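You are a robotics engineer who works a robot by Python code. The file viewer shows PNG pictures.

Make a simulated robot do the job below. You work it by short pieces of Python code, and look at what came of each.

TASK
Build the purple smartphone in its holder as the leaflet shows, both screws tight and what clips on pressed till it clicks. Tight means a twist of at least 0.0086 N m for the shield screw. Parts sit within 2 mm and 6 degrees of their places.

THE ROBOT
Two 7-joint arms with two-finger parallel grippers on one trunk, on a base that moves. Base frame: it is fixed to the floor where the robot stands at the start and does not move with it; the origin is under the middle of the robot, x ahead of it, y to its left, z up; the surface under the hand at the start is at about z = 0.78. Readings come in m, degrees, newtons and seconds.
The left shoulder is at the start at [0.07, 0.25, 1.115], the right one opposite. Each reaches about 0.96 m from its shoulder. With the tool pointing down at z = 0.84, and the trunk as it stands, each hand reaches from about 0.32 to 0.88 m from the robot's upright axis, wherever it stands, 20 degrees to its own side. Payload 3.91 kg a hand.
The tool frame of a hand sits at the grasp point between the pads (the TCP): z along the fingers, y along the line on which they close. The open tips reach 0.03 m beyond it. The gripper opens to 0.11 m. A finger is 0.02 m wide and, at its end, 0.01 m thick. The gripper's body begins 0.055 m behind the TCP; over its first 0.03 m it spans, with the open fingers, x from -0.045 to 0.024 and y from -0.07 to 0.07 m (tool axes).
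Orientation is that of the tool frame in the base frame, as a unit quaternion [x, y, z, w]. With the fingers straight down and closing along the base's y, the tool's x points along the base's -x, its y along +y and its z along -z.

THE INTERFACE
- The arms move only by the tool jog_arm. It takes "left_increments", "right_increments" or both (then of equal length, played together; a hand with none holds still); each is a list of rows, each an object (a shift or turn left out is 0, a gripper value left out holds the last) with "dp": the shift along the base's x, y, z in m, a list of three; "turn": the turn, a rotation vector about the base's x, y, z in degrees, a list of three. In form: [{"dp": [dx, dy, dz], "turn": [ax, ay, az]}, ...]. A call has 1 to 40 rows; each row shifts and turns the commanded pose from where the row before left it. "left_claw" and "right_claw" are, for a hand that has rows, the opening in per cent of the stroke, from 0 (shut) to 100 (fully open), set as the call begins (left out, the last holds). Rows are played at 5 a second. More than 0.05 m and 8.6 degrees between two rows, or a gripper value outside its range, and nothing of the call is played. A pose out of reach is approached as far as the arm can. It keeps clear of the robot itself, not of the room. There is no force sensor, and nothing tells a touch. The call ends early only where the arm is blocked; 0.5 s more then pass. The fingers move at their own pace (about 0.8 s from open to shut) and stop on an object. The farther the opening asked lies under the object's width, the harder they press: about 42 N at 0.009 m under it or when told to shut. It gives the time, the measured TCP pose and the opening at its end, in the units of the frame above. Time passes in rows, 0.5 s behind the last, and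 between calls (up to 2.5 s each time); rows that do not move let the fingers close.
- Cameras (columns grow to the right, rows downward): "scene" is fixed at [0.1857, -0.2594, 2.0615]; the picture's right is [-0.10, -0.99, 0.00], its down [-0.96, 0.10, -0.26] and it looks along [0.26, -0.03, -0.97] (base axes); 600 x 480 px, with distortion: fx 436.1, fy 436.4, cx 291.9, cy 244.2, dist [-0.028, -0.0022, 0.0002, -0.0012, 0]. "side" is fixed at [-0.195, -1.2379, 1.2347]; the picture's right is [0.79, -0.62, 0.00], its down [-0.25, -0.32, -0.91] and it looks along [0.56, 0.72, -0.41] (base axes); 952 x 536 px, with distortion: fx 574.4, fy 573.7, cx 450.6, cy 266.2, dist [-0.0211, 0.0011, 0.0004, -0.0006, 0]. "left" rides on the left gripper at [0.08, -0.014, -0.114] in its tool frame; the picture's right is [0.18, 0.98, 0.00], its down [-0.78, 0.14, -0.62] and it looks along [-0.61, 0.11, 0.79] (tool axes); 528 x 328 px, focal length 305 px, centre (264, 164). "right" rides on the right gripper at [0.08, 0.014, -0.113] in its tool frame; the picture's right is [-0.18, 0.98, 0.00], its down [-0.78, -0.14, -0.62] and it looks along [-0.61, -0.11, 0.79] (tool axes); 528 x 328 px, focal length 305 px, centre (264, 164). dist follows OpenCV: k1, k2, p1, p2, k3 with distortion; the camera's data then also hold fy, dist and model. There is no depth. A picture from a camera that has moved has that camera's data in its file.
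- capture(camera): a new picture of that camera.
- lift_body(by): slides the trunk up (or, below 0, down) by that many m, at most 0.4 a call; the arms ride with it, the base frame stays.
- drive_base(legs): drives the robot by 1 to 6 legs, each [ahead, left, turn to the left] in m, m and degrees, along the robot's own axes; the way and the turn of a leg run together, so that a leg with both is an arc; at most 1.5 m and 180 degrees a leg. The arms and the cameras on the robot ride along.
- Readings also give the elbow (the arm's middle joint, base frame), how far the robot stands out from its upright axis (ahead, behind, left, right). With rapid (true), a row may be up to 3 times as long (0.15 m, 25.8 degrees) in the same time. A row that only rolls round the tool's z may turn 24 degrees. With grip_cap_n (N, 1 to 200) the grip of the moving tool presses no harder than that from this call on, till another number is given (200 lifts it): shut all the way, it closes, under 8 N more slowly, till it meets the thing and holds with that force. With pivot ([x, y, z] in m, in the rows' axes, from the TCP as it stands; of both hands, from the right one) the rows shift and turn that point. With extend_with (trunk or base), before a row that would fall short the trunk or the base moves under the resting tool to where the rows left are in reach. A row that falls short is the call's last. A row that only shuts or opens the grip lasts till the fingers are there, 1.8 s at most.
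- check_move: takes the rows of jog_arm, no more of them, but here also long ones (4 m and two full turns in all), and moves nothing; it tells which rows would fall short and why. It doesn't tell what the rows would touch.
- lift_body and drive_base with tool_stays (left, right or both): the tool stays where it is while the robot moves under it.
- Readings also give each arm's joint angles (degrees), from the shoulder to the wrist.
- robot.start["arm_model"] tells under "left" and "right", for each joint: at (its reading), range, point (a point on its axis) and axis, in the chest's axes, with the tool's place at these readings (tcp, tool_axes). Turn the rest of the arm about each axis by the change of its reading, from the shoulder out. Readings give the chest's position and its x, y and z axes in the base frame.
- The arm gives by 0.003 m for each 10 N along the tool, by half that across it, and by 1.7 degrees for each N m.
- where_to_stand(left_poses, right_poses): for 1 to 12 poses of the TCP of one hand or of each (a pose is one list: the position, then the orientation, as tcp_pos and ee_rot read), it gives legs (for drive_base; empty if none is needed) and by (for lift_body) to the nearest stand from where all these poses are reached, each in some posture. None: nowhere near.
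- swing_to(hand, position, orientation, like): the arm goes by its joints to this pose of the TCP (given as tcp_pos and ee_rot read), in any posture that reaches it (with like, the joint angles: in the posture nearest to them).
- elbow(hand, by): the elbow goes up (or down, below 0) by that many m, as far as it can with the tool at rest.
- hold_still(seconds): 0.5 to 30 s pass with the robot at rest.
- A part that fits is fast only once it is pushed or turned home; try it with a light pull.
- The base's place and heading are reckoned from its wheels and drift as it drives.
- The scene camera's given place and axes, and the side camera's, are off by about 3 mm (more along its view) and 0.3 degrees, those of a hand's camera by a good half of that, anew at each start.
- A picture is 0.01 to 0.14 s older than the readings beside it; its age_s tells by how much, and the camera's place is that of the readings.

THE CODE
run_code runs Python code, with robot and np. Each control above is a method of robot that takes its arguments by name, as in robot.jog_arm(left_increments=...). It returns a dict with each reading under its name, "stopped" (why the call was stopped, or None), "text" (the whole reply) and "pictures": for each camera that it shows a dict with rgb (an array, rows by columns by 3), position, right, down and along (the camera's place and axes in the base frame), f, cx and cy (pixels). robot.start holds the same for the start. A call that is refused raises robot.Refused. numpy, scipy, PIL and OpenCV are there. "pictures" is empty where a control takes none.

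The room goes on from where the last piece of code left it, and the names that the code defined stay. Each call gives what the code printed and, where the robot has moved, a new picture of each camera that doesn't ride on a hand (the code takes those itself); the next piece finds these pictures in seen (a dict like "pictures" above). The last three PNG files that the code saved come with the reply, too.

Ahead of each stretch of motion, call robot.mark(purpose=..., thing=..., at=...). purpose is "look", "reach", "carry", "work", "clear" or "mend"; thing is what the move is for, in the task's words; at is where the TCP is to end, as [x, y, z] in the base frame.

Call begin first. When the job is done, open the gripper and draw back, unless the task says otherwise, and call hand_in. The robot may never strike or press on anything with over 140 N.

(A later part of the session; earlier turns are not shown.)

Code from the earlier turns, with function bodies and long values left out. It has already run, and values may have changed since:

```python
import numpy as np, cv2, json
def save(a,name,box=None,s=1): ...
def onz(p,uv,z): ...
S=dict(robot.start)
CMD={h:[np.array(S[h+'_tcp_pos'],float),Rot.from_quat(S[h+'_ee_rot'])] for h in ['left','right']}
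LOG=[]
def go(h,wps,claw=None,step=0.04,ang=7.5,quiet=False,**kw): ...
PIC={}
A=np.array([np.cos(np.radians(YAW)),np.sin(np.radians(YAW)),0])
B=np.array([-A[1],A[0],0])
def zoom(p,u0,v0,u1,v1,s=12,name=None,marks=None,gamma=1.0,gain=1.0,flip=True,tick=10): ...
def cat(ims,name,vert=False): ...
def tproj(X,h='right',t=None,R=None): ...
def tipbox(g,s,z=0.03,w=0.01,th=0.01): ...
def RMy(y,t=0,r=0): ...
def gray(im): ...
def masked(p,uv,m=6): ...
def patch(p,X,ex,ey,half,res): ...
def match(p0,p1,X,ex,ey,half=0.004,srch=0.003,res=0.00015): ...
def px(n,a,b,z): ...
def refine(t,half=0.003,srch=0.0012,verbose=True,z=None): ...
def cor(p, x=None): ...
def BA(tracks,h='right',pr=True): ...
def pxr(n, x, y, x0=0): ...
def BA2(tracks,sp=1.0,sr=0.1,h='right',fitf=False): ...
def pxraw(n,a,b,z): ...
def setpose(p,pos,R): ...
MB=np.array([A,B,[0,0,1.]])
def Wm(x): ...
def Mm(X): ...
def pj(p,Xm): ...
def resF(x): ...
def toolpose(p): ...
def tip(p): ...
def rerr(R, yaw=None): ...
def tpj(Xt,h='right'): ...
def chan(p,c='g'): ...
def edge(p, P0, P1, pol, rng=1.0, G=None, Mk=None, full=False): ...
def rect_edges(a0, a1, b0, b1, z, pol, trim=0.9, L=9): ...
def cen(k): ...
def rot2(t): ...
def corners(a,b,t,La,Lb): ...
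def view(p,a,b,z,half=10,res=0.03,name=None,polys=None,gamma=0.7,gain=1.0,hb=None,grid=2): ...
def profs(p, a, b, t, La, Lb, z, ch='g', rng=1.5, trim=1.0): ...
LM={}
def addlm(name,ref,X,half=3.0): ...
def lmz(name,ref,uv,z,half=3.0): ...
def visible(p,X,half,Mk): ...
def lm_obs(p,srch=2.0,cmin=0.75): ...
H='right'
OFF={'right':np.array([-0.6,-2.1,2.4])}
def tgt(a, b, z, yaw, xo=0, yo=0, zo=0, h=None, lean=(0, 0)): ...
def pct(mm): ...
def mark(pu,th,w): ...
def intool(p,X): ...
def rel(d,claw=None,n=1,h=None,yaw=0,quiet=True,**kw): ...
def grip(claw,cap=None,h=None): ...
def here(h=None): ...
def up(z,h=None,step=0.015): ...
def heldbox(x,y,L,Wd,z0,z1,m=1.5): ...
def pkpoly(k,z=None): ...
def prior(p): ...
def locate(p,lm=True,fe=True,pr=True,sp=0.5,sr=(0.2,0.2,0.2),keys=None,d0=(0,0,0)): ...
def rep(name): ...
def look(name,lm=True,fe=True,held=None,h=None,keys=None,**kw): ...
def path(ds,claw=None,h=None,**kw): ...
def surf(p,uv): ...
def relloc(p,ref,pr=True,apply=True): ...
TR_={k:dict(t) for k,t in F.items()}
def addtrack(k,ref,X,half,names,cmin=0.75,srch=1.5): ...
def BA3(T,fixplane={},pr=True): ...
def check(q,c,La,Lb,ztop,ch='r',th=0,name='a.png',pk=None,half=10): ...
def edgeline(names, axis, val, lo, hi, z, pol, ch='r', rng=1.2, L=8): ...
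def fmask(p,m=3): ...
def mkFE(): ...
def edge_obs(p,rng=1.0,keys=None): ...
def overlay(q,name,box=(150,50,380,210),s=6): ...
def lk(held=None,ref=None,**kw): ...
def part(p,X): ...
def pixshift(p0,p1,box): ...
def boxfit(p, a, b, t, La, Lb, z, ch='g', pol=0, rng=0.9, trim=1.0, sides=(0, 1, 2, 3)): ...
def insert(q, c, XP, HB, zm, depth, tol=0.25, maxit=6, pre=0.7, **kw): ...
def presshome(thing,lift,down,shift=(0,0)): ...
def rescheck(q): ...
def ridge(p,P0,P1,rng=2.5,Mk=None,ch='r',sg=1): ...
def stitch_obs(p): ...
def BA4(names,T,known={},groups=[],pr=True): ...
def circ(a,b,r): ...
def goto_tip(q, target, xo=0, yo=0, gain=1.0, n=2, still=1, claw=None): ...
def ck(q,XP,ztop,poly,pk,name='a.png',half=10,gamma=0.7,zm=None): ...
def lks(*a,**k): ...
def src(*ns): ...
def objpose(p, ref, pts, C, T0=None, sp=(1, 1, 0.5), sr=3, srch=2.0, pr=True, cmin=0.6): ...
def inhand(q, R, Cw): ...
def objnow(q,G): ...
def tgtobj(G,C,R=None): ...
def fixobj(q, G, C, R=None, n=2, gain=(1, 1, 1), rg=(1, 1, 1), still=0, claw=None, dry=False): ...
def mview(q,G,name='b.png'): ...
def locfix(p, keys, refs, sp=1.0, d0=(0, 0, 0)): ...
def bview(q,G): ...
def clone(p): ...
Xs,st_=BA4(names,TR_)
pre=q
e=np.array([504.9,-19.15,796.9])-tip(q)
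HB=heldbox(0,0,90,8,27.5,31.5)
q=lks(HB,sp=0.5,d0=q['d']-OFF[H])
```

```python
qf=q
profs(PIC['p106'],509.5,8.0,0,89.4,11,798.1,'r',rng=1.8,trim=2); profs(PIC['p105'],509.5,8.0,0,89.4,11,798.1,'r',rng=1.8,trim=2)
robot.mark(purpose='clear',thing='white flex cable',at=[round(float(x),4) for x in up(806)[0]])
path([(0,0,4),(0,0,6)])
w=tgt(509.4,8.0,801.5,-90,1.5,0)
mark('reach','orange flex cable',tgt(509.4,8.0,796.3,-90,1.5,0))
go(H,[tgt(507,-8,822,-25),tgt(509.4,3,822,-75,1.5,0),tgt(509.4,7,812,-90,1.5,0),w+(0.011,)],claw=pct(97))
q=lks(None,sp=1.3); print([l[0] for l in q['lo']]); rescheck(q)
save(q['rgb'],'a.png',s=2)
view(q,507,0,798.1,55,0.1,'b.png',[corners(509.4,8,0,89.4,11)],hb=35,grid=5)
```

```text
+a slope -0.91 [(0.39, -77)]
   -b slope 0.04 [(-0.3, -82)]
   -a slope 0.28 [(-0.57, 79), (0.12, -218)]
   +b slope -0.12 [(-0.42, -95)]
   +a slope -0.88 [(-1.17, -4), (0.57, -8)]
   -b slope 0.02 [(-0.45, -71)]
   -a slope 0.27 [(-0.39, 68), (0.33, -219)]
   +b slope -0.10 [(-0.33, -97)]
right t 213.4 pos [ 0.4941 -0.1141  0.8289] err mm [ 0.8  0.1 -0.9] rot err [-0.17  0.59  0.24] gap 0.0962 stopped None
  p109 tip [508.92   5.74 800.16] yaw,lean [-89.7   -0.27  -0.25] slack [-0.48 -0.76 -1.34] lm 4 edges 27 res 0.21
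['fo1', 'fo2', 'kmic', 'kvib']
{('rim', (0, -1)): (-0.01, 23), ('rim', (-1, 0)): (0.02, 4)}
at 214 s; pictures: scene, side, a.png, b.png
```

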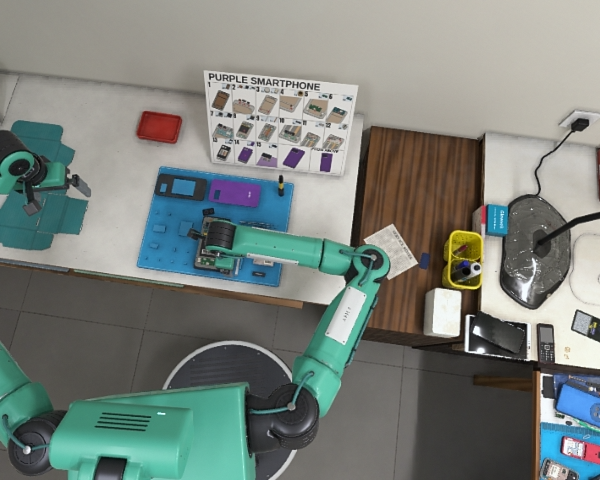

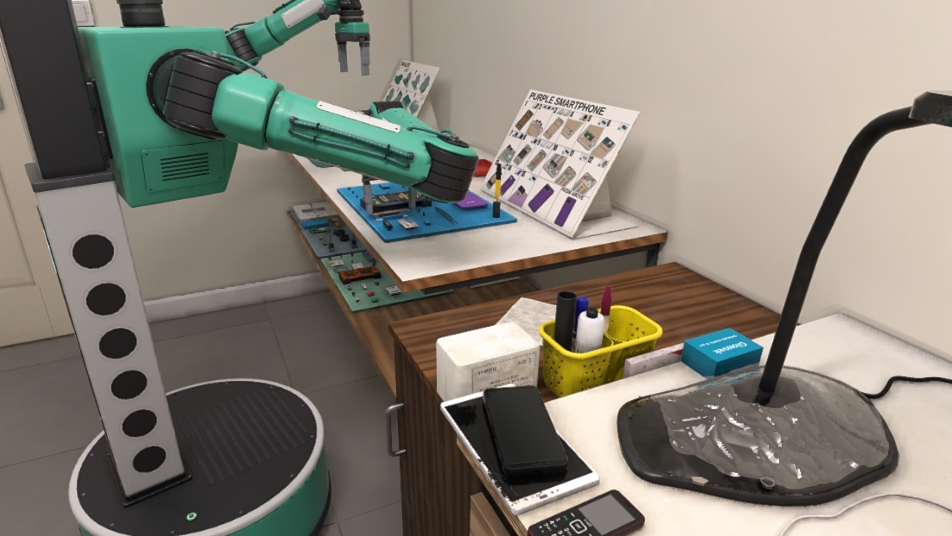

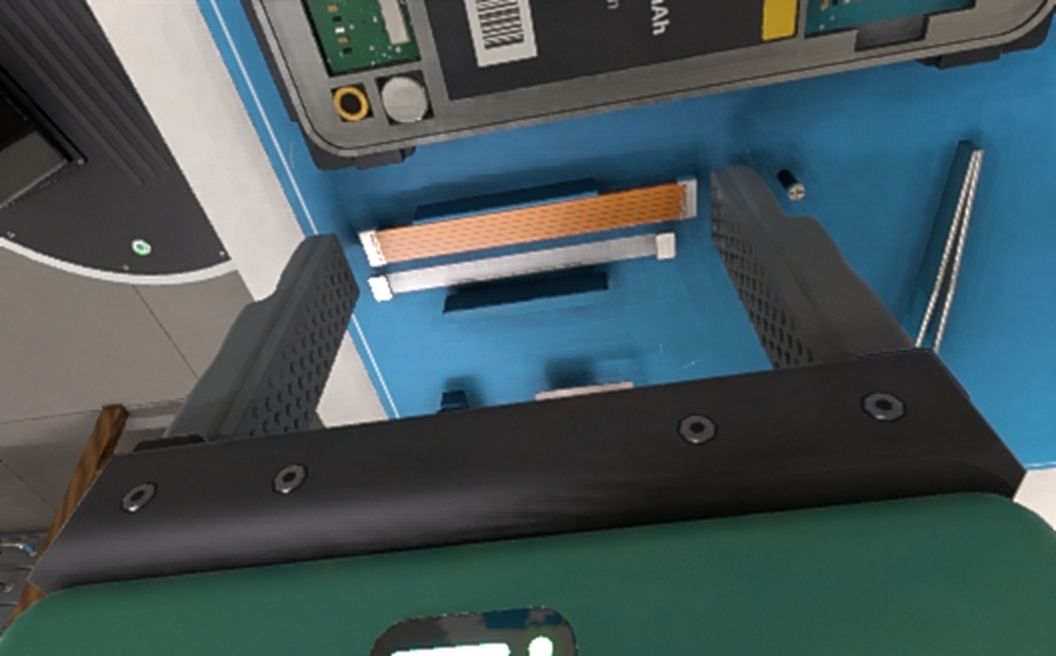

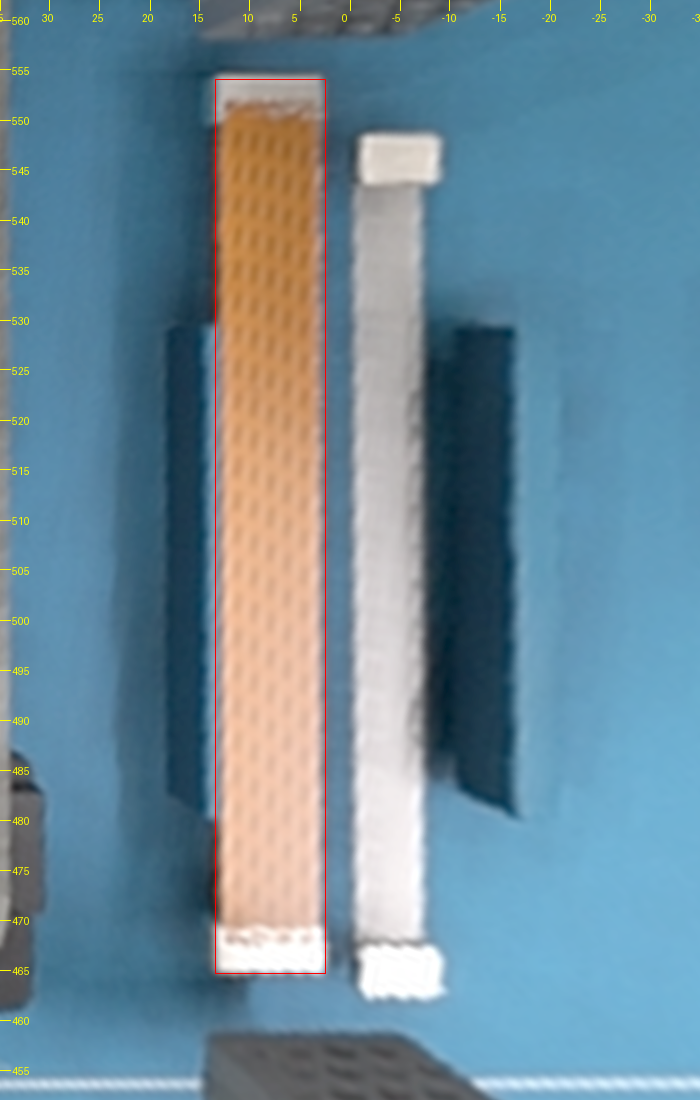

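```python
for k,X,hf in [('fo1',Xs['fo1'],2.5),('fo2',Xs['fo2'],2.5),('fo3',Xs['fo3'],2)]: addtrack(k,'p105',X,hf,['p109','p106'],cmin=0.6)
for k,X,hf in [('kmic',(479.7,50,810.7),4),('kvib',(491.3,49.1,810.7),5.5),('kb3b',(508.3,53.5,811.35),3),('kb4',(519.5,53.5,811.35),3),('kr2b',(482,64,808.7),4),('kc2b',(493.1,65.2,809.5),6)]:
    addtrack(k,'p105',X,hf,['p109','p106','p104','p103'],cmin=0.6)
addtrack('scrA1','p109',Mm(onz(q,(397,95.5),0.7975)),2.2,['p86','p85','p12','p44','p99'],cmin=0.6,srch=2.5)
Xs,st_=BA4(['p104','p103','p105','p106','p109','p52','p12','p44','p86','p49'],TR_)
profs(q,509.5,8.0,0,89.4,11,798.1,'r',rng=1.8,trim=2)
```

```text
fo1 ['p105', 'p52', 'p12', 'p63', 'M3', 'p13', 'p49', 'p109', 'p106']; fo2 ['p105', 'p52', 'p12', 'M3', 'p13', 'p49', 'p109', 'p106']; fo3 ['p105', 'p12', 'p44', 'p86', 'p63', 'p13', 'p106']; kmic ['p105', 'p109', 'p106', 'p104']; kvib ['p105', 'p109', 'p106']; kb3b ['p105', 'p109', 'p106', 'p103']; kb4 ['p105', 'p109', 'p106', 'p103']; kr2b ['p105', 'p106']; kc2b ['p105', 'p106']; scrA1 ['p109', 'p86', 'p85', 'p12', 'p44', 'p99']; p104 [ 0.25 -0.25  2.44 -0.37  0.05  0.06] 11 tip [536.36  75.75 811.37]
p103 [ 0.29  0.39 -0.07 -0.32  0.54 -0.28] 6 tip [536.1   76.39 810.26]
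p105 [-0.16  2.29 -0.18  0.06  0.08 -0.25] 6 tip [504.34 -16.81 802.32]
p106 [ 0.03  0.39 -0.32 -0.03 -0.13 -0.12] 6 tip [504.93 -18.76 796.58]
p109 [-0.65 -0.58 -0.95 -0.31  0.44  0.22] 5 tip [508.75   5.92 800.55]
p52 [ 0.53  0.39  2.69  0.16 -0.18  0.06] 14 tip [488.27  53.89 811.34]
p12 [ 0.94 -0.86 -0.47 -0.52  0.08  0.08] 2 tip [627.32  17.92 796.53]
p44 [ 0.93  0.37  1.94 -0.09 -0.21  0.11] 6 tip [517.13 146.27 807.94]
p86 [ 0.17  0.35  3.71 -0.23  0.15  0.1 ] 0 tip [596.84  95.82 814.46]
p49 [ 1.2   0.04 -0.17 -0.16 -0.23 -0.01] 17 tip [485.11  50.44 811.13]
stitch {'L': np.float64(286.52), 'N': np.float64(448.7)} cost 157.7 945
kc1 [493.12  86.9  809.55] 0.1 2 | kusb [480.42  75.54 809.52] 0.0 2 | kr1 [481.95  89.58 808.83] 0.0 2 | kb1 [508.26  98.47 811.43] 0.1 3 | kb2 [519.53  98.44 811.42] 0.0 3 | kli [545.09  94.9  811.3 ] 0.1 3 | fo1 [465.39  12.47 797.99] 0.2 6 | fo2 [465.3    3.89 798.13] 0.3 6 | fo3 [554.23  12.5  798.27] 0.3 5 | fw1 [460.76 -19.   797.94] 0.3 3 | fw2 [549.48 -19.37 798.03] 0.3 5 | kmic [479.87  50.09 810.42] 0.1 4 | kvib [491.57  49.25 810.26] 0.0 3 | kb3b [508.27  53.38 811.47] 0.2 4 | kb4 [519.4   53.44 811.5 ] 0.2 4 | kr2b [482.    63.96 808.79] 0.0 2 | kc2b [494.08  66.12 807.61] 0.0 2 | scrA1 [578.54   6.5  799.69] 1.2 4 |    +a slope -0.20 [(0.12, -167)]
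   -b slope -0.57 [(-0.42, -126)]
   -a slope -0.42 [(0.36, -222)]
   +b slope 0.50 [(-0.69, -130)]
at 214 s; pictures: none, as the robot has not moved
```

```python
TR_.pop('kc2b',None); TR_.pop('scrA1',None)
for k in['kmic','kvib','kb3b','kb4']: addlm(k+'_9','p109',Xs[k],{'kmic':4,'kvib':5.5}.get(k,3))
for k in['fo1','fo2']: LM.pop(k)
addlm('kr2_9','p109',(482,64,808.8),3.5); addlm('scrA_9','p109',Mm(onz(q,(397,95.5),0.7975)),2.5); addlm('fwp_9','p109',(546,-5,798.1),3.5); addlm('fo_9','p109',(552.5,8,798.1),5)
LM['fwp_9']=(Mm(onz(q,pj(q,np.array([546,-5,798.1])),0.7913)),'p109',3.5)
OFF[H]=q['d'].copy()
goto_tip(q,[509.4,7.9,796.3],1.5,0,n=2,still=0,claw=pct(93.5))
q=lks(None,sp=0.6); pre=q; print([l[0] for l in q['lo']]); e=np.array([509.4,6.4,796.3])-tip(q); print(e,S['right_finger_gap'])
if np.abs(e[:2]).max()<1.0 and abs(e[2])<0.4:
    grip(pct(87.6),6); LM.pop('fo_9')
    HB=heldbox(1.5,0,11,89.4,27.5,31.5)
    q=lks(HB,sp=0.5,d0=q['d']-OFF[H])
cat([view(p,509,4,798.1,52,0.1,polys=[corners(509.4,7.9,0,89.4,11)],hb=20,grid=5) for p in(pre,q)],'b.png')
```

```text
p110 tip [509.65   5.94 796.07] yaw,lean [-90.11   0.02  -0.13] slack [ 0.24 -0.46 -0.24] lm 8 edges 27 res 0.42
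['kmic', 'kvib', 'kmic_9', 'kvib_9', 'kb3b_9', 'kb4_9', 'kr2_9', 'fwp_9']
[-0.2482  0.4555  0.2295] 0.0923
 gap 0.0899 t 216.1
  p111 tip [509.06   5.55 796.16] yaw,lean [-90.19   0.12  -0.12] slack [-0.34 -0.85 -0.15] lm 8 edges 27 res 0.4
at 217 s; pictures: scene, side, b.png
```

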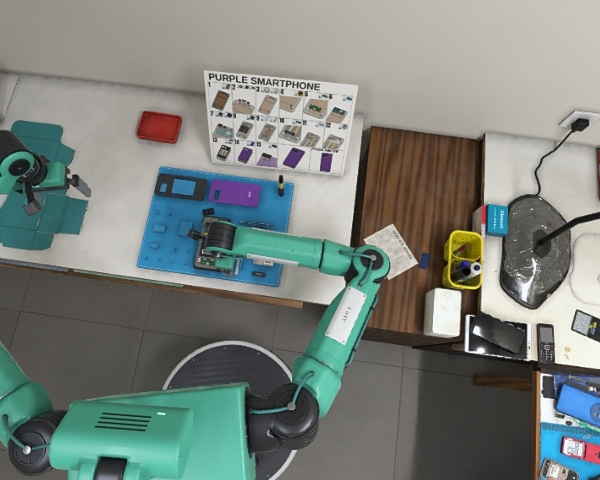

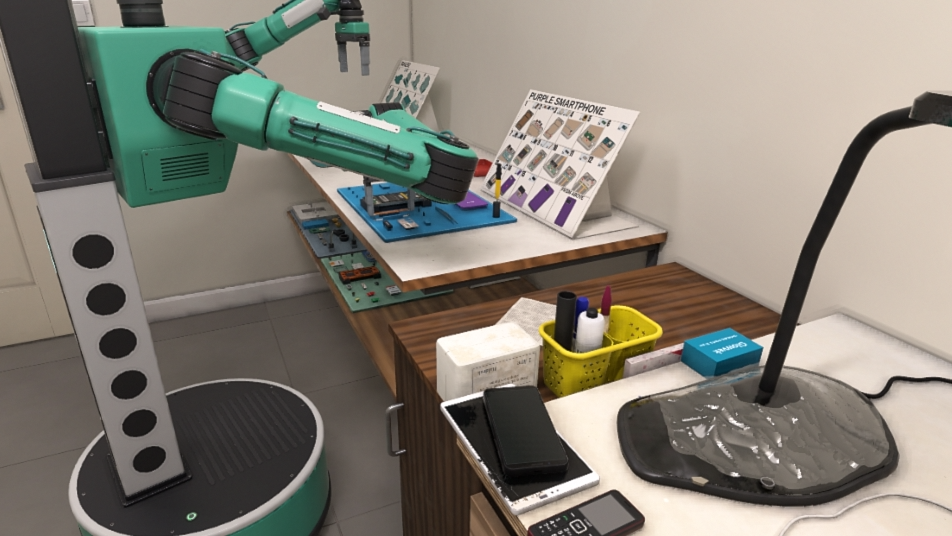

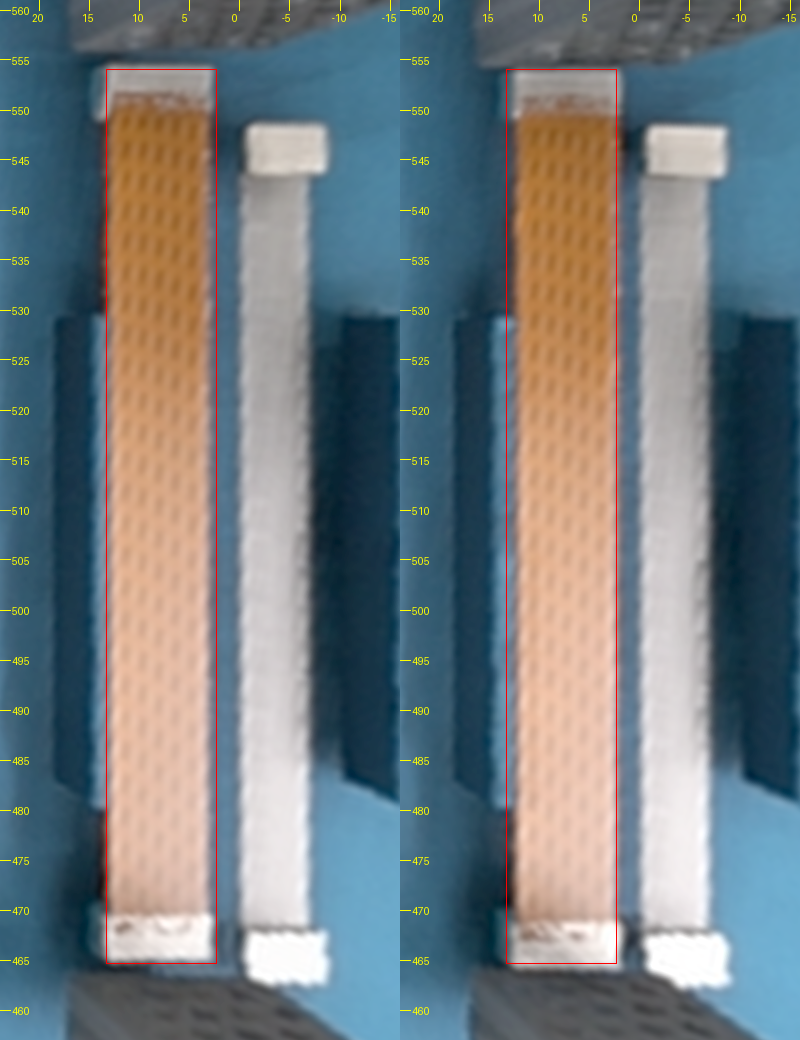

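```python
profs(q,509.05,7.35,0,89.6,11,798.4,'r',rng=1.8,trim=2)
XF=intool(q,[509.05,7.35,798.4]); print(XF); q0=q
co=np.array([535.4,65.2]); OFF[H]=np.array([3.0,-1.6,1.2])
mark('carry','orange flex cable',tgt(*co,811,-90,XF[0],XF[1]))
path([(0,0,3),(0,0,7)])
q=lk(HB,sp=1.0); sh=pixshift(q0,q,(200,95,335,125)),pixshift(q0,q,(332,92,346,106)),pixshift(q0,q,(182,118,194,130)); print(sh,S['right_finger_gap'])
if max(abs(sh[1][0]),abs(sh[1][1]),abs(sh[2][0]),abs(sh[2][1]))<1.3:
    go(H,[tgt(513,14,820,-90,XF[0],XF[1])+(0.016,),tgt(533,58,823,-90,XF[0],XF[1])+(0.025,),tgt(*co,819,-90,XF[0],XF[1]),tgt(*co,814,-90,XF[0],XF[1])+(0.005,)])
    for k,X,hf in [('kc1',(493.12,86.9,809.55),5),('kb1',(508.26,98.47,811.43),3),('kb2',(519.53,98.44,811.42),3),('kli',(545.09,94.9,811.3),4),('kr1',(481.95,89.58,808.83),4),('kmc1',(577.7,87.1,809.4),5)]: addlm(k+'_9','p104',X,hf)
    q=lks(HB,sp=1.0); t=part(q,XF); print(t,[l[0] for l in q['lo']])
    cat([view(q,535,70,t[2],55,0.11,polys=[corners(t[0],t[1],0,89.6,11)],hb=27,grid=5),view(q,535,70,809.5,55,0.11,polys=[corners(493.1,65.2,0,4,11),corners(577.7,65.1,0,4,11)],hb=27,grid=5)],'b.png')
save(q['rgb'],'a.png',s=2)
```

```text
+a slope -0.21 [(0.15, -100), (1.38, 29)]
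   -b slope -0.59 [(-0.66, -128), (1.65, 109)]
   -a slope -0.43 [(-0.18, -161)]
   +b slope 0.51 [(-0.48, -126)]
[ 1.7912 -0.0149 27.7585]
  p112 tip [509.23   6.45 807.2 ] yaw,lean [-90.15   0.23  -0.34] slack [-0.68  0.81  0.44] lm 9 edges 27 res 0.21
((np.float64(0.0), np.float64(-0.125), 0.87), (np.float64(0.625), np.float64(-0.25), 0.89), (np.float64(0.375), np.float64(0.5), 0.81)) 0.09
right t 219.0 pos [ 0.5346 -0.0637  0.8432] err mm [2.  0.2 0.4] rot err [-0.32  0.04 -0.17] gap 0.09 stopped None
  p113 tip [535.33  64.07 814.44] yaw,lean [-90.21   0.05  -1.08] slack [-0.08  0.66  0.44] lm 15 edges 48 res 0.45
[535.3217  65.8987 816.6496] ['bossL', 'scr4', 'kr1', 'kb1', 'kb2', 'kli', 'kb3b_9', 'kb4_9', 'fwp_9', 'kc1_9', 'kb1_9', 'kb2_9', 'kli_9', 'kr1_9', 'kmc1_9']
at 219 s; pictures: scene, side, b.png, a.png
```

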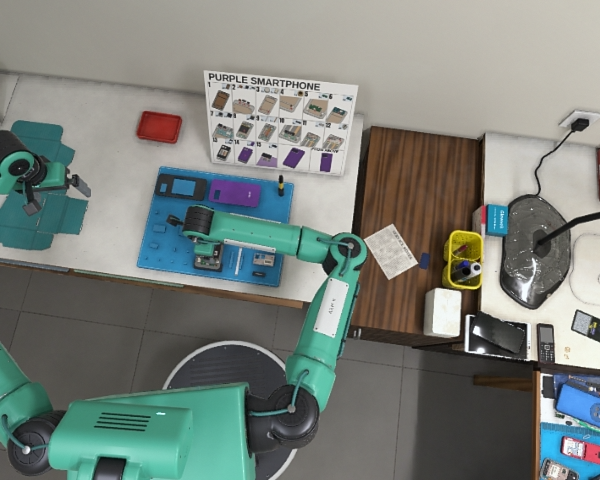

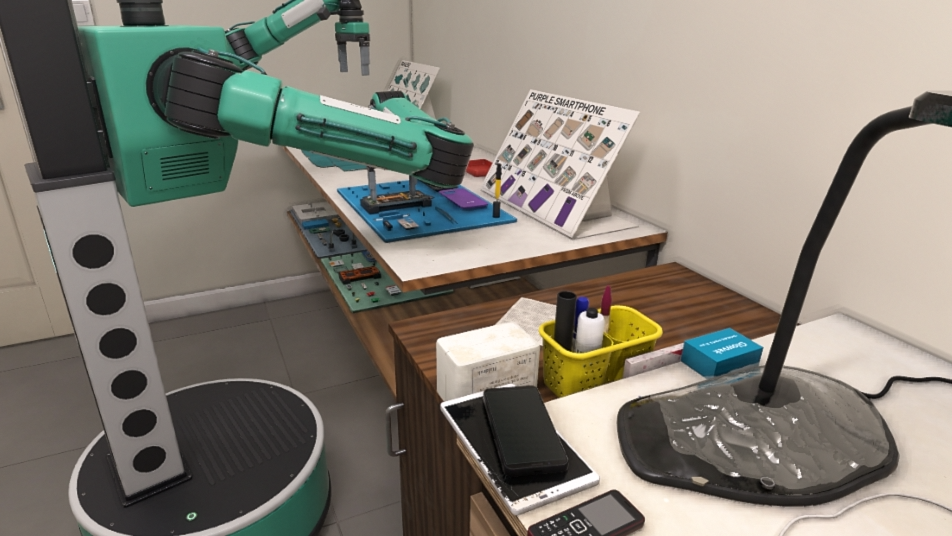

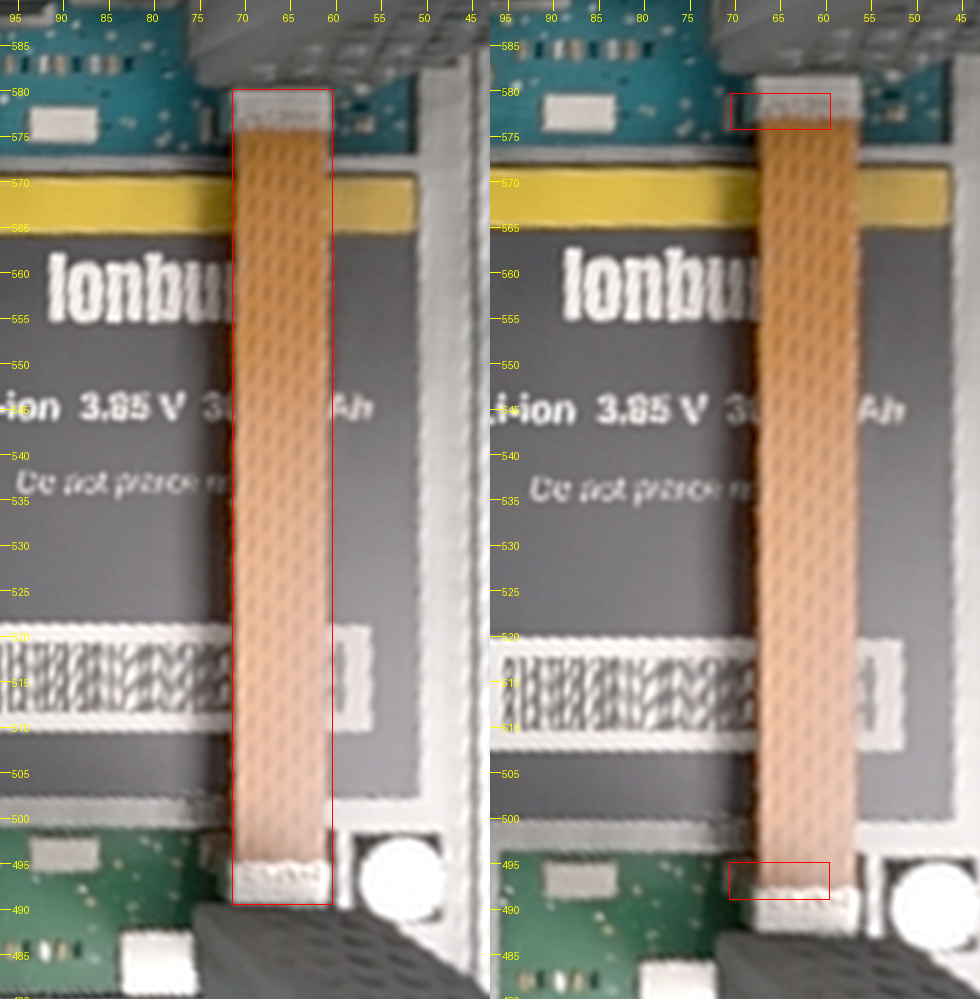

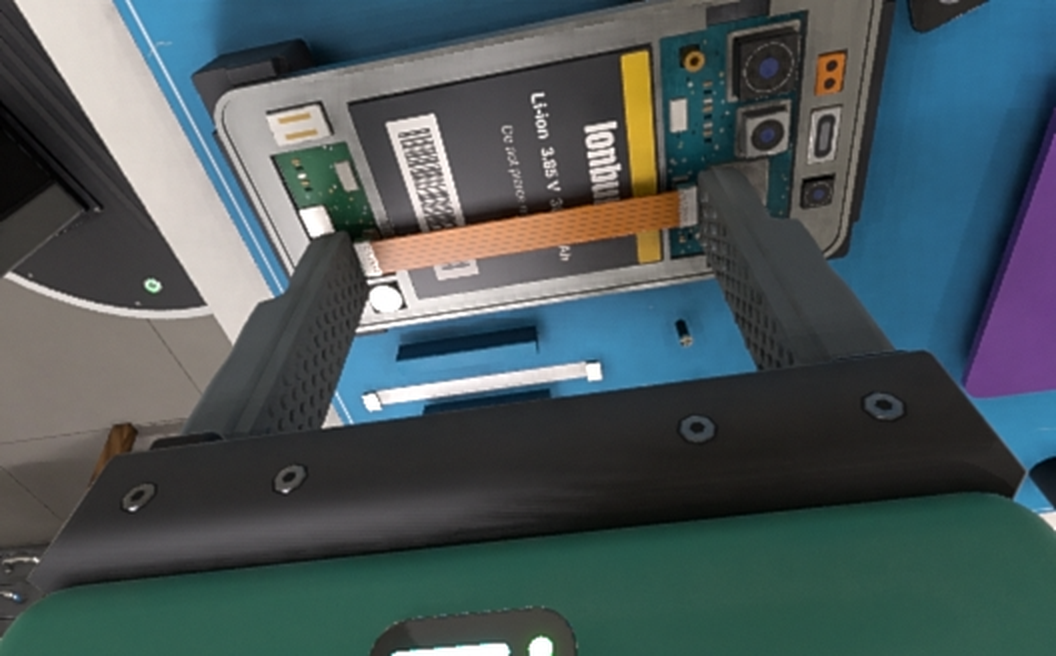

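```python
OFF[H]=q['d'].copy()
d=np.r_[co-t[:2],811.15-tip(q)[2]]
path([(d[0],d[1],d[2]*0.6,0.15),(0,0,d[2]*0.4)])
q=lks(HB,sp=0.6); t=part(q,XF); print(t,co-t[:2])
if np.abs(co-t[:2]).max()<0.5 and tip(q)[2]<811.6:
    grip(pct(94.2))
    q=lks(HB,sp=0.6,d0=q['d']-OFF[H]); qo=q
    profs(q,*co,0,89.6,11,811.9,'r',rng=2,trim=2)
cat([view(q,535,70,811.9,55,0.11,polys=[corners(*co,0,89.6,11)],hb=27,grid=5),view(q,535,70,809.5,55,0.11,polys=[corners(493.1,65.2,0,4,11),corners(577.7,65.1,0,4,11)],hb=27,grid=5)],'b.png')
```

```text
p114 tip [535.32  63.29 811.41] yaw,lean [-89.72   0.03  -1.09] slack [-0.09 -0.08  0.26] lm 16 edges 49 res 0.55
[535.2902  65.1234 813.6159] [0.1098 0.0766]
 gap 0.0938 t 221.2
  p115 tip [534.26  63.78 811.26] yaw,lean [-89.87   0.07  -0.65] slack [-1.15  0.41  0.11] lm 15 edges 48 res 0.51
   +a slope -0.21 [(0.37, -130), (1.51, 67)]
   -b slope -0.60 [(0.34, -66)]
   -a slope -0.42 [(0.97, -242)]
   +b slope 0.52 [(-1.4, -118)]
at 222 s; pictures: scene, side, b.png
```

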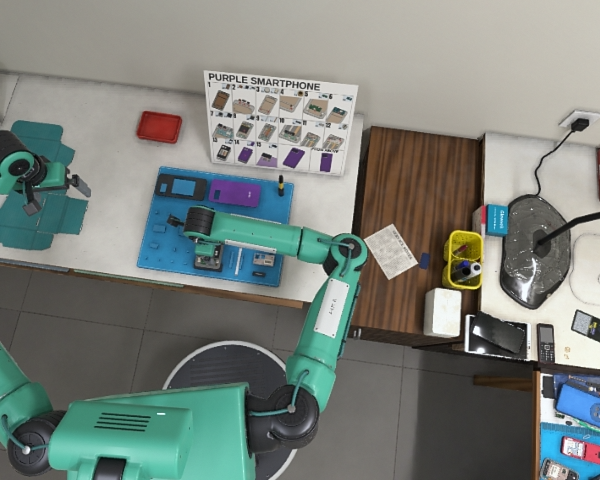

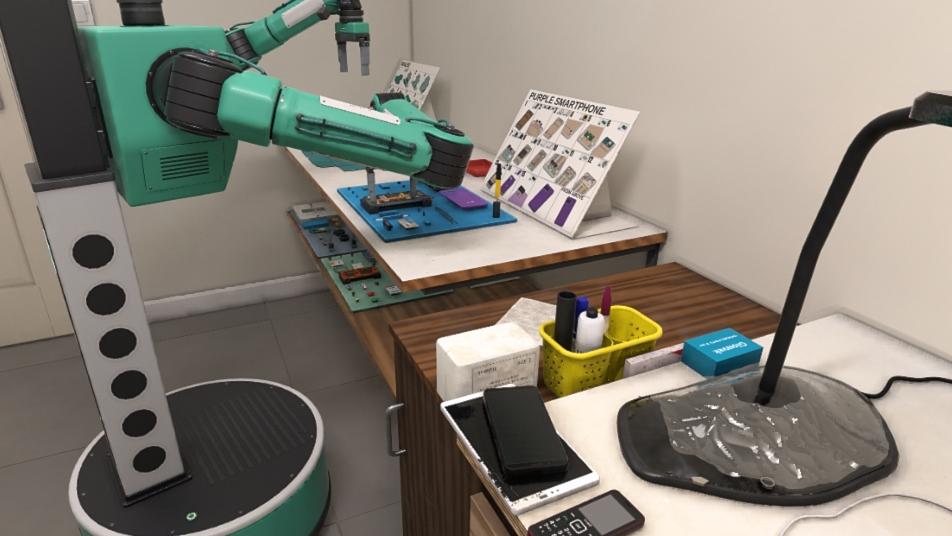

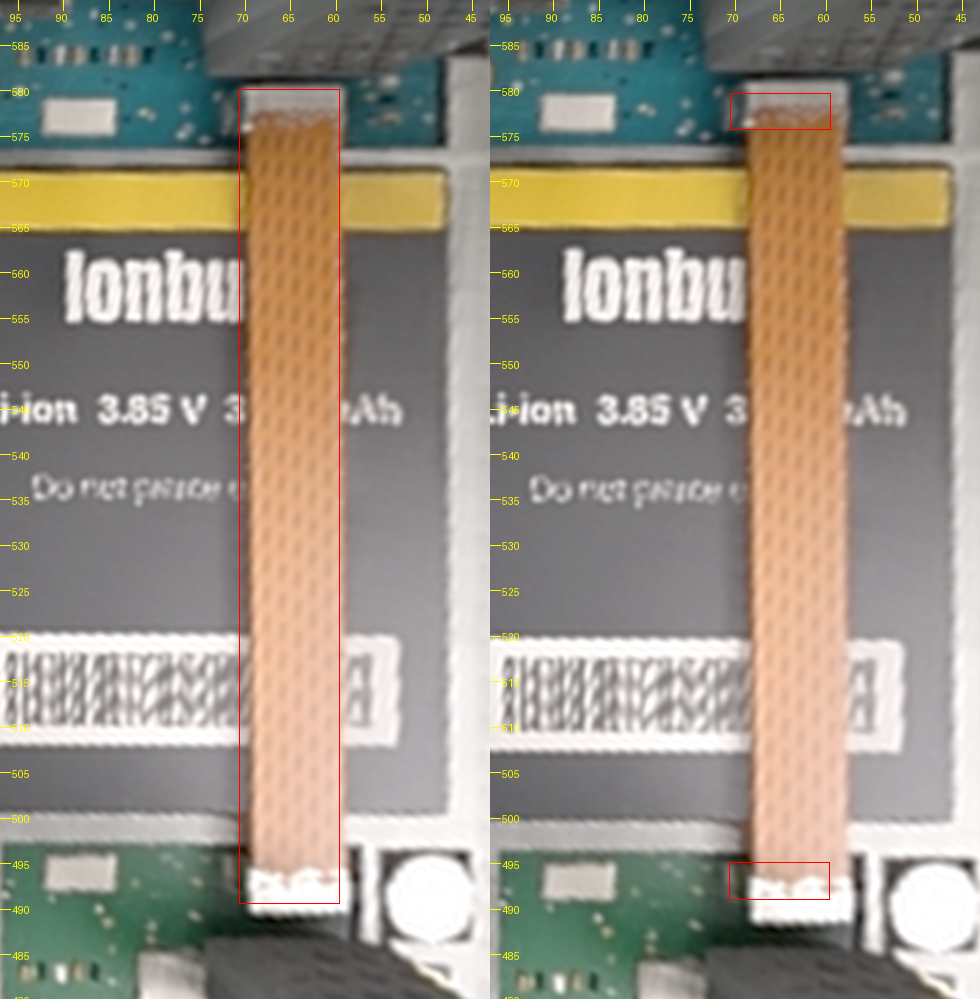

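```python
A1=cat([zoom(PIC[n],320,80,360,125,12,gamma=0.6) for n in('p113','p114','p115')],'a.png')
A2=cat([zoom(PIC[n],165,105,205,150,12,gamma=1.3) for n in('p113','p114','p115')],'a.png')
cat([A1,A2],'a.png',True)
for n in('p113','p114','p115'):
    p=PIC[n]; z=part(p,XF)[2]; t=part(p,XF); print(n,t.round(2)); profs(p,535.3,65.12,0,89.6,11,813.6,'r',rng=2.5,trim=2)
```

```text
p113 [535.32  65.9  816.65]
   +a slope -0.20 [(0.59, -111), (2.0, 28)]
   -b slope -0.60 [(-0.82, 20), (0.44, -72)]
   -a slope -0.43 [(-2.35, -41), (1.13, -148)]
   +b slope 0.53 [(-1.18, -140)]
p114 [535.29  65.12 813.62]
   +a slope -0.21 [(-2.29, 35), (-0.01, -94), (1.28, 24)]
   -b slope -0.61 [(-0.61, -68)]
   -a slope -0.43 [(-0.13, -171)]
   +b slope 0.53 [(-0.52, -116)]
p115 [534.24  65.59 813.49]
   +a slope -0.22 [(0.11, -128), (1.25, 64)]
   -b slope -0.61 [(-0.73, -67)]
   -a slope -0.42 [(0.14, -247)]
   +b slope 0.53 [(-0.43, -116)]
at 222 s; pictures: a.png
```

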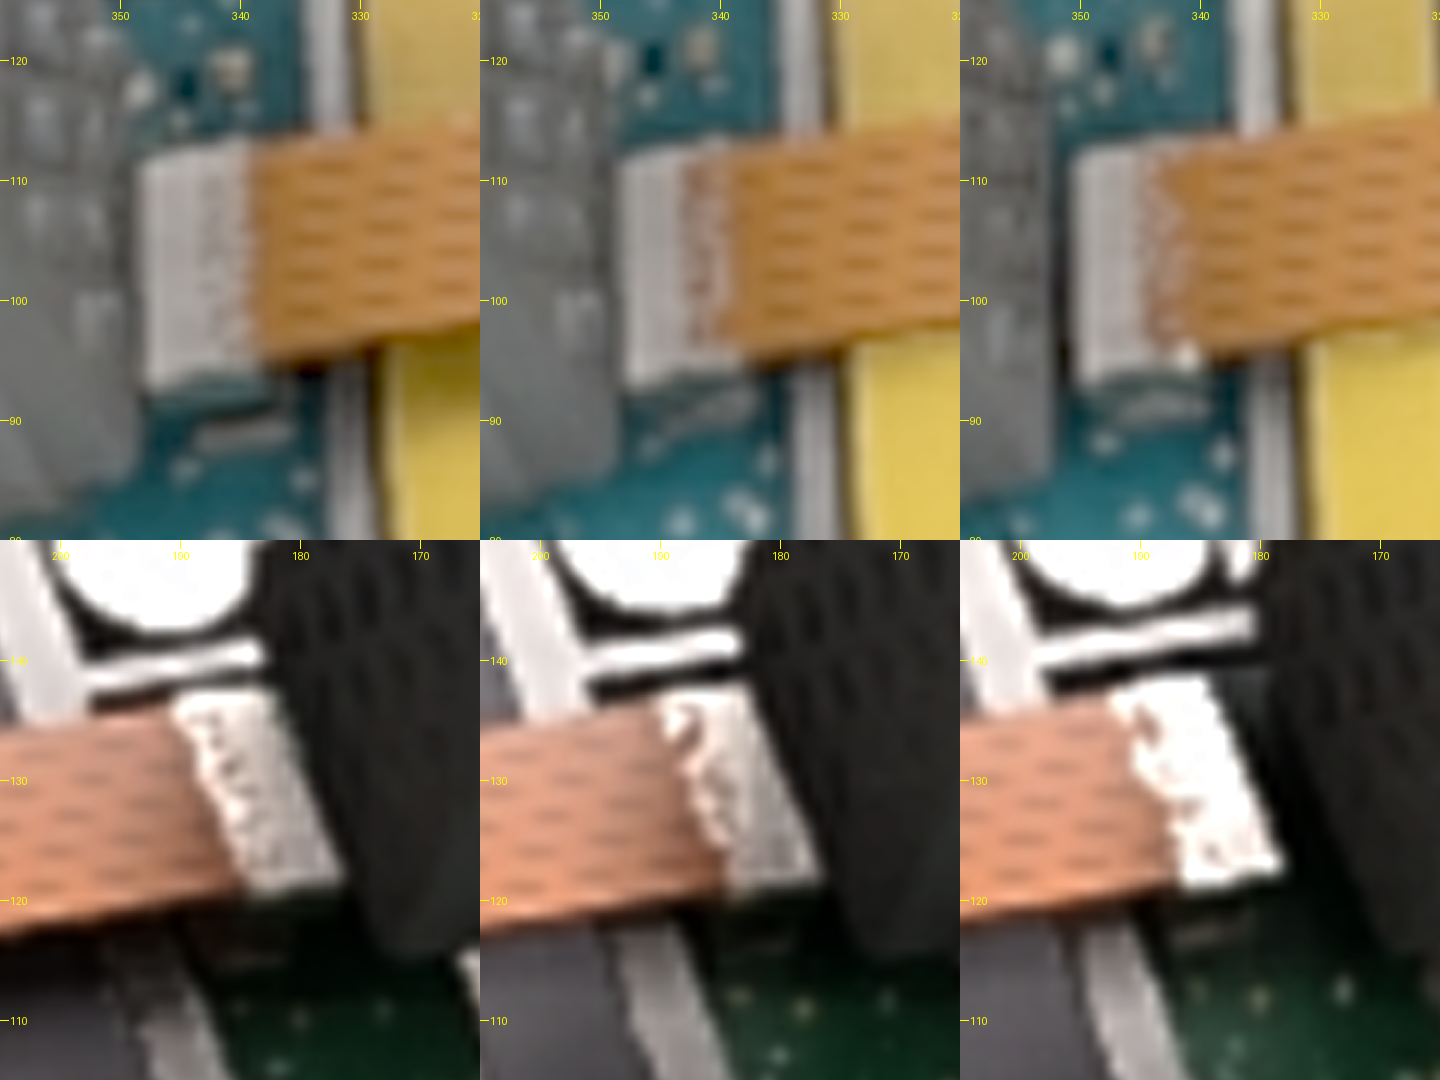

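```python
mark('work','orange flex cable',tgt(*co,811.8,-90))
path([(0.2,0.6,4.2)])
path([(0,0.6,0),(0,0,-1.6),(0,0,-1.5),(0,0,-1.5),(0,0,-1.2)],claw=pct(77))
q=lks(HB,sp=1.0,d0=[0,0,2.0]); print(S['right_finger_gap'])
profs(q,535.3,65.12,0,60,11,811.9,'r',rng=2.5,trim=2)
cat([view(q,535,70,811.9,55,0.11,polys=[corners(*co,0,89.6,11)],hb=27,grid=5)],'b.png')
```

```text
p116 tip [534.6   64.78 811.91] yaw,lean [-89.93  -0.08  -0.96] slack [-1.01  0.21  2.36] lm 17 edges 47 res 0.48
0.0759
   +a slope -0.10 [(-0.37, -10), (2.24, -7)]
   -b slope -0.61 [(-0.37, -79)]
   -a slope -0.32 [(-1.81, -7), (-0.16, -7), (1.46, -7), (2.3, -8)]
   +b slope 0.53 [(-1.99, 24), (-1.0, -88), (1.31, -22)]
at 225 s; pictures: scene, side, b.png
```

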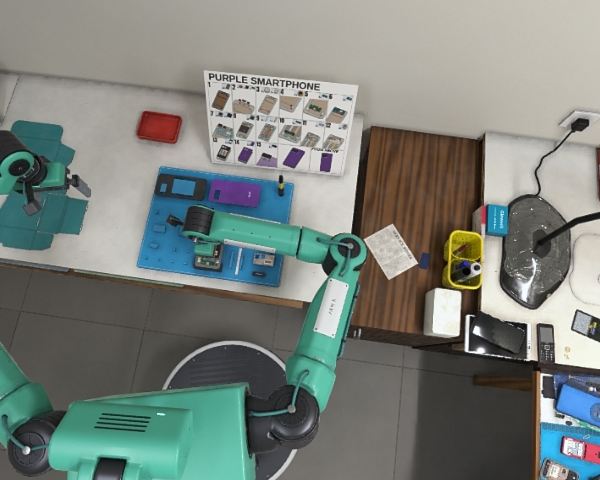

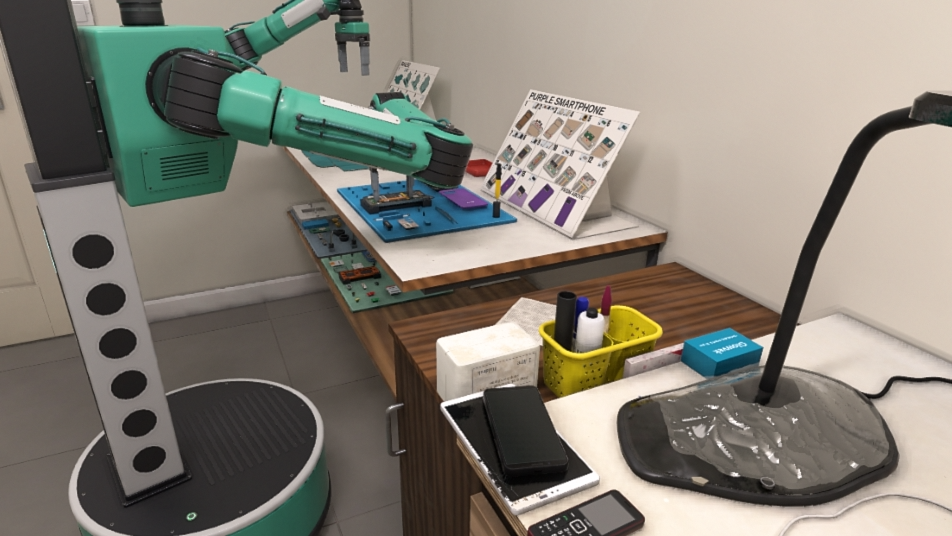

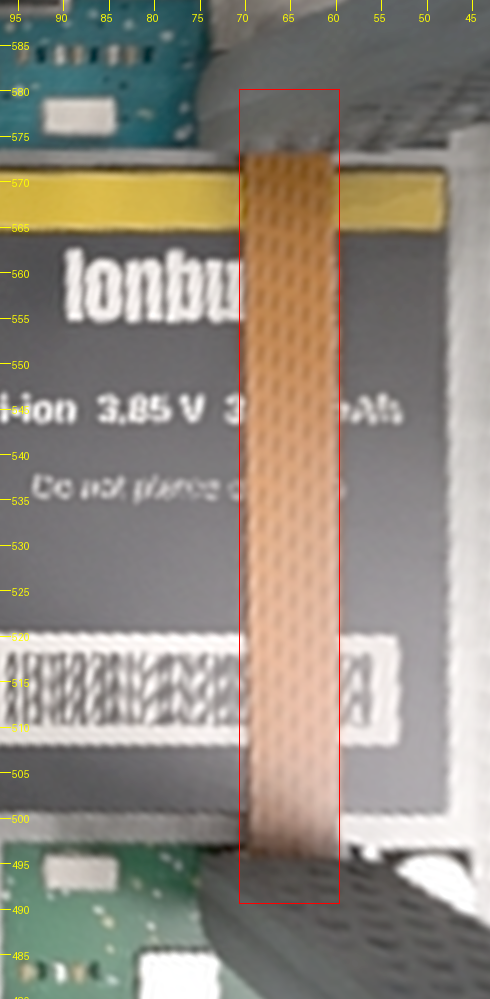

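```python
path([(0,0,-1.6),(0,0,0)])
q=lk(HB,sp=1.0,d0=[-1,0,3.9])
robot.mark(purpose='clear',thing='orange flex cable',at=[round(float(x),4) for x in up(816)[0]])
path([(0,0,4),(0,0,4.5)])
q=lks(HB,sp=1.0)
for z in(811.9,812.6): profs(q,535.3,65.12,0,89.6,11,z,'r',rng=2.5,trim=2)
cat([view(q,535,70,811.9,55,0.11,polys=[corners(*co,0,89.6,11)],hb=27,grid=5)],'b.png')
save(q['rgb'],'a.png',s=2)
```

```text
p117 tip [534.61  64.78 811.9 ] yaw,lean [-89.9   -0.07  -0.88] slack [-1.    0.21  3.95] lm 17 edges 47 res 0.48
  p118 tip [535.13  64.92 817.99] yaw,lean [-89.57   0.49   0.47] slack [-0.48  0.35  1.54] lm 17 edges 46 res 0.58
   +a slope -0.21 [(-2.29, -6), (-1.0, -2), (0.38, 4), (1.34, 2), (2.12, -4)]
   -b slope -0.56 [(-2.11, -13), (-1.33, 16), (-0.19, -50), (0.89, -15)]
   -a slope -0.39 [(-2.35, -3), (-1.27, 8), (-0.43, -3), (0.44, 9), (1.49, -3), (2.33, 5)]
   +b slope 0.48 [(-2.26, 23), (-1.24, -72)]
   +a slope -0.21 [(-2.32, -6), (-1.0, -2), (0.29, 4), (1.19, 3), (1.97, -4)]
   -b slope -0.56 [(-1.69, 17), (-0.55, -51)]
   -a slope -0.39 [(-2.38, -2), (-1.54, 8), (-0.7, -4), (0.23, 10), (1.22, -4), (2.18, 7)]
   +b slope 0.48 [(-1.9, 23), (-0.91, -72)]
at 227 s; pictures: scene, side, b.png, a.png
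```

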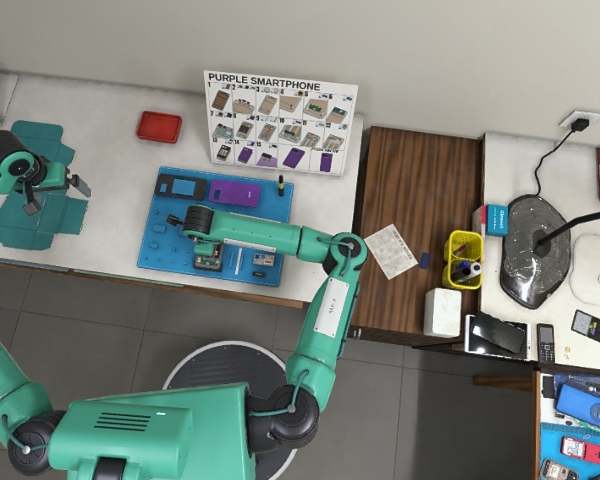

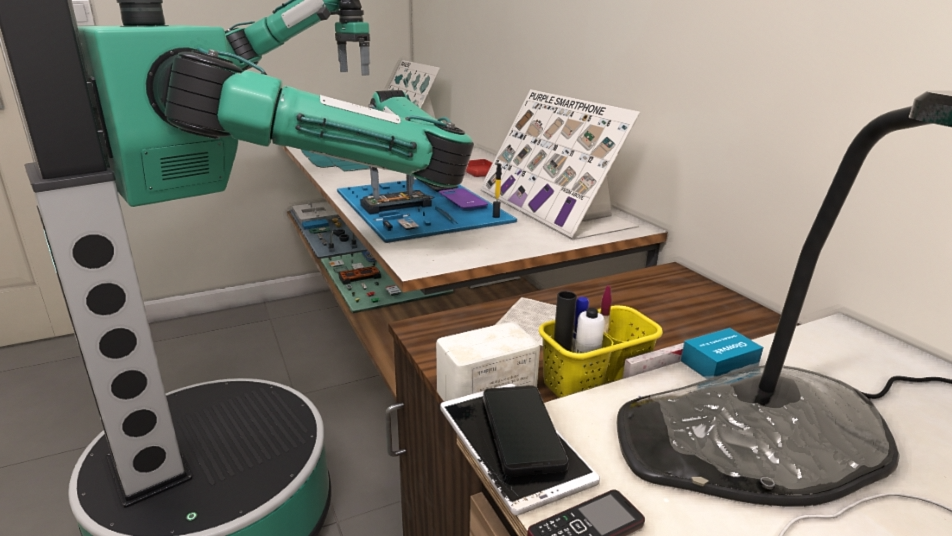

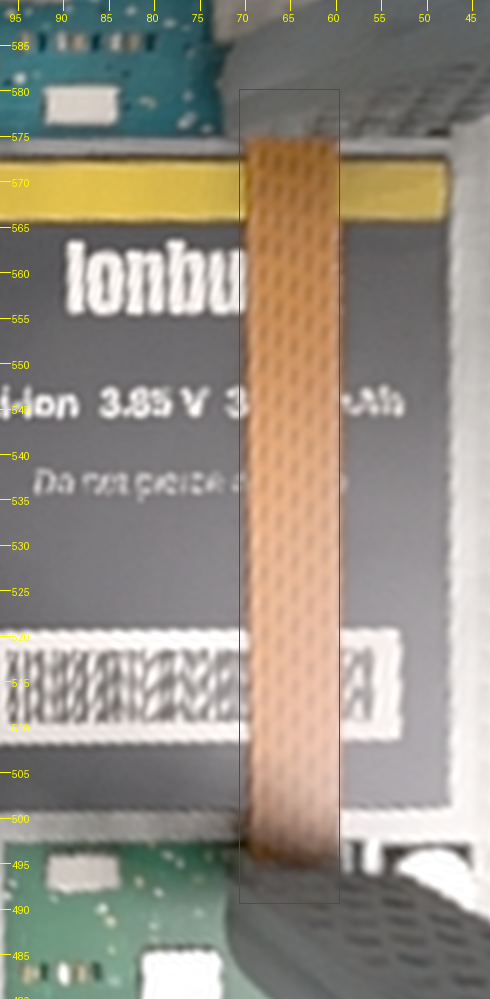

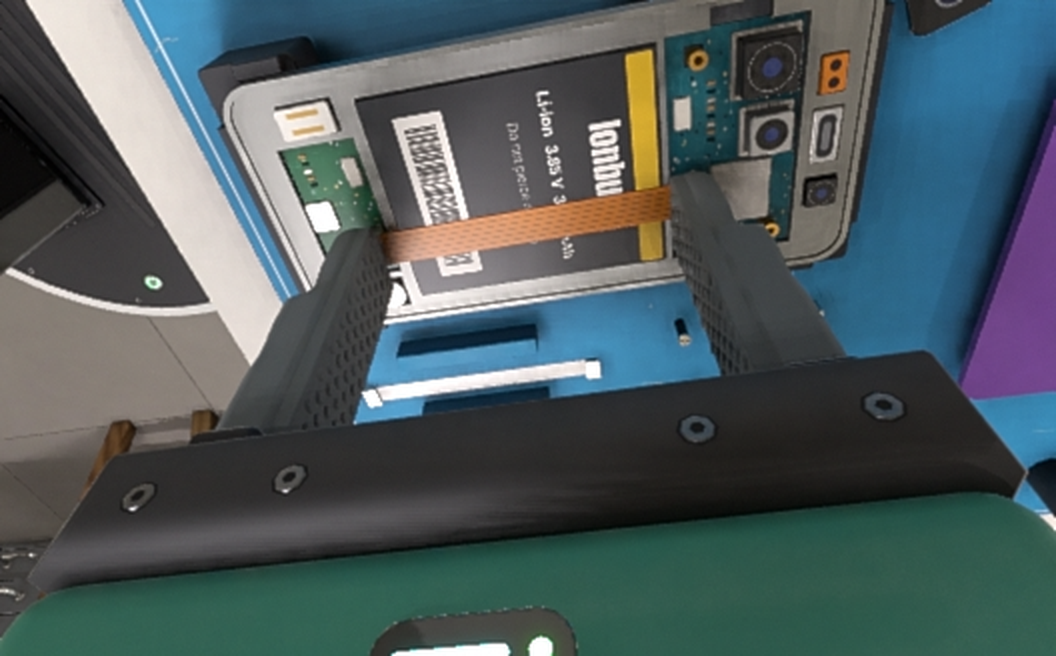

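```python
for l in LOG[-4:]: print(l[6],(Mm(l[3])-Mm(l[1])).round(2),(MB@(l[4]*l[2].inv()).as_rotvec(degrees=True)).round(2))
def locate2(p,sp=1.0,d0=(0,0,0),**kw):
    # start from landmarks alone, then add the edges
    locate(p,fe=False,pr=False,sp=sp,d0=d0,**kw); d=tip(p)-Mm(p['cmd'][0]+p['cmd'][1].apply([0,0,0.03]))-p['off']
    print('  lm only',tip(p).round(2),rerr(toolpose(p)[1]).round(2),len(p['lo']),np.median(np.abs(p['res'][:-6])).round(2))
c1=clone(q); locate2(c1)
c2=clone(q); locate(c2,sp=0.7,d0=(-0.3,0.3,0)); print(tip(c2),rerr(toolpose(c2)[1])); rescheck(c2); rescheck(q)
for n in('p114','p115','p117','p118'):
    p=PIC[n]; out=[]
    for X,hf in [((558,80,811.4),5),((514,80,811.4),5),((514,54.5,811.4),2.5)]:
        Y,cc=match(PIC['p117'],p,Wm(np.array(X)),-B,-A,hf/1000,0.002,0.00005); out.append((Mm(Y)-X)[:2].round(2))
    es=[]
    for a0 in(505,550):
        e1=edge(p,(a0,70,811.9),(a0+20,70,811.9),-1,1.5,chan(p,'rb')); e2=edge(p,(a0,60,811.9),(a0+20,60,811.9),1,1.5,chan(p,'rb')); es.append((round(70+e1[0],2),round(60+e2[0],2)))
    print(n,out,es)
```

```text
222.3 [1.31 0.56 0.49] [0.14 0.18 0.16]
224.6 [ 1.72 -0.46  3.39] [-0.18  0.14  0.16]
225.6 [ 1.72 -0.46  4.99] [-0.02  0.16  0.16]
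226.5 [ 1.55 -0.6   0.79] [-0.2  0.3  0. ]
  lm only [534.63  64.54 816.69] [-89.66   0.01  -0.21] 17 0.81
 located: shift [-0.91  0.08  0.65] rot [-0.26 -0.14  0.13] sd [0.1  0.05 0.14] lm ['bossL', 'scr4', 'kc1', 'kr1', 'kb1', 'kb2', 'kli', 'kb3b_9', 'kb4_9', 'scrA_9', 'fwp_9', 'kc1_9', 'kb1_9', 'kb2_9', 'kli_9', 'kr1_9', 'kmc1_9'] edges 35 med res 0.23
[534.7043  64.6425 817.0957] [-89.7216   0.1383  -0.264 ]
{('rim', (0, -1)): (-0.01, 13), ('rim', (-1, 0)): (0.01, 7), ('rim', (0, 1)): (-0.01, 15)}
{('rim', (1, 0)): (-0.02, 10), ('rim', (0, -1)): (0.01, 14), ('rim', (-1, 0)): (-0.03, 7), ('rim', (0, 1)): (0.02, 15)}
p114 [array([ 0.05, -0.01]), array([ 0.05, -0.02]), array([ 1.5 , -0.01])] [(np.float64(69.35), np.float64(59.07)), (np.float64(69.62), np.float64(59.29))]
p115 [array([-0.03, -0.01]), array([-0.68, -0.06]), array([0.43, 0.01])] [(np.float64(69.48), np.float64(59.2)), (np.float64(69.69), np.float64(59.38))]
p117 [array([-0., -0.]), array([0., 0.]), array([ 0.01, -0.  ])] [(np.float64(69.8), np.float64(59.65)), (np.float64(70.15), np.float64(60.0))]
p118 [array([ 0.92, -0.2 ]), array([ 0.81, -0.15]), array([ 0.39, -0.16])] [(np.float64(69.66), np.float64(59.54)), (np.float64(69.83), np.float64(59.62))]
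at 227 s; pictures: none, as the robot has not moved
```

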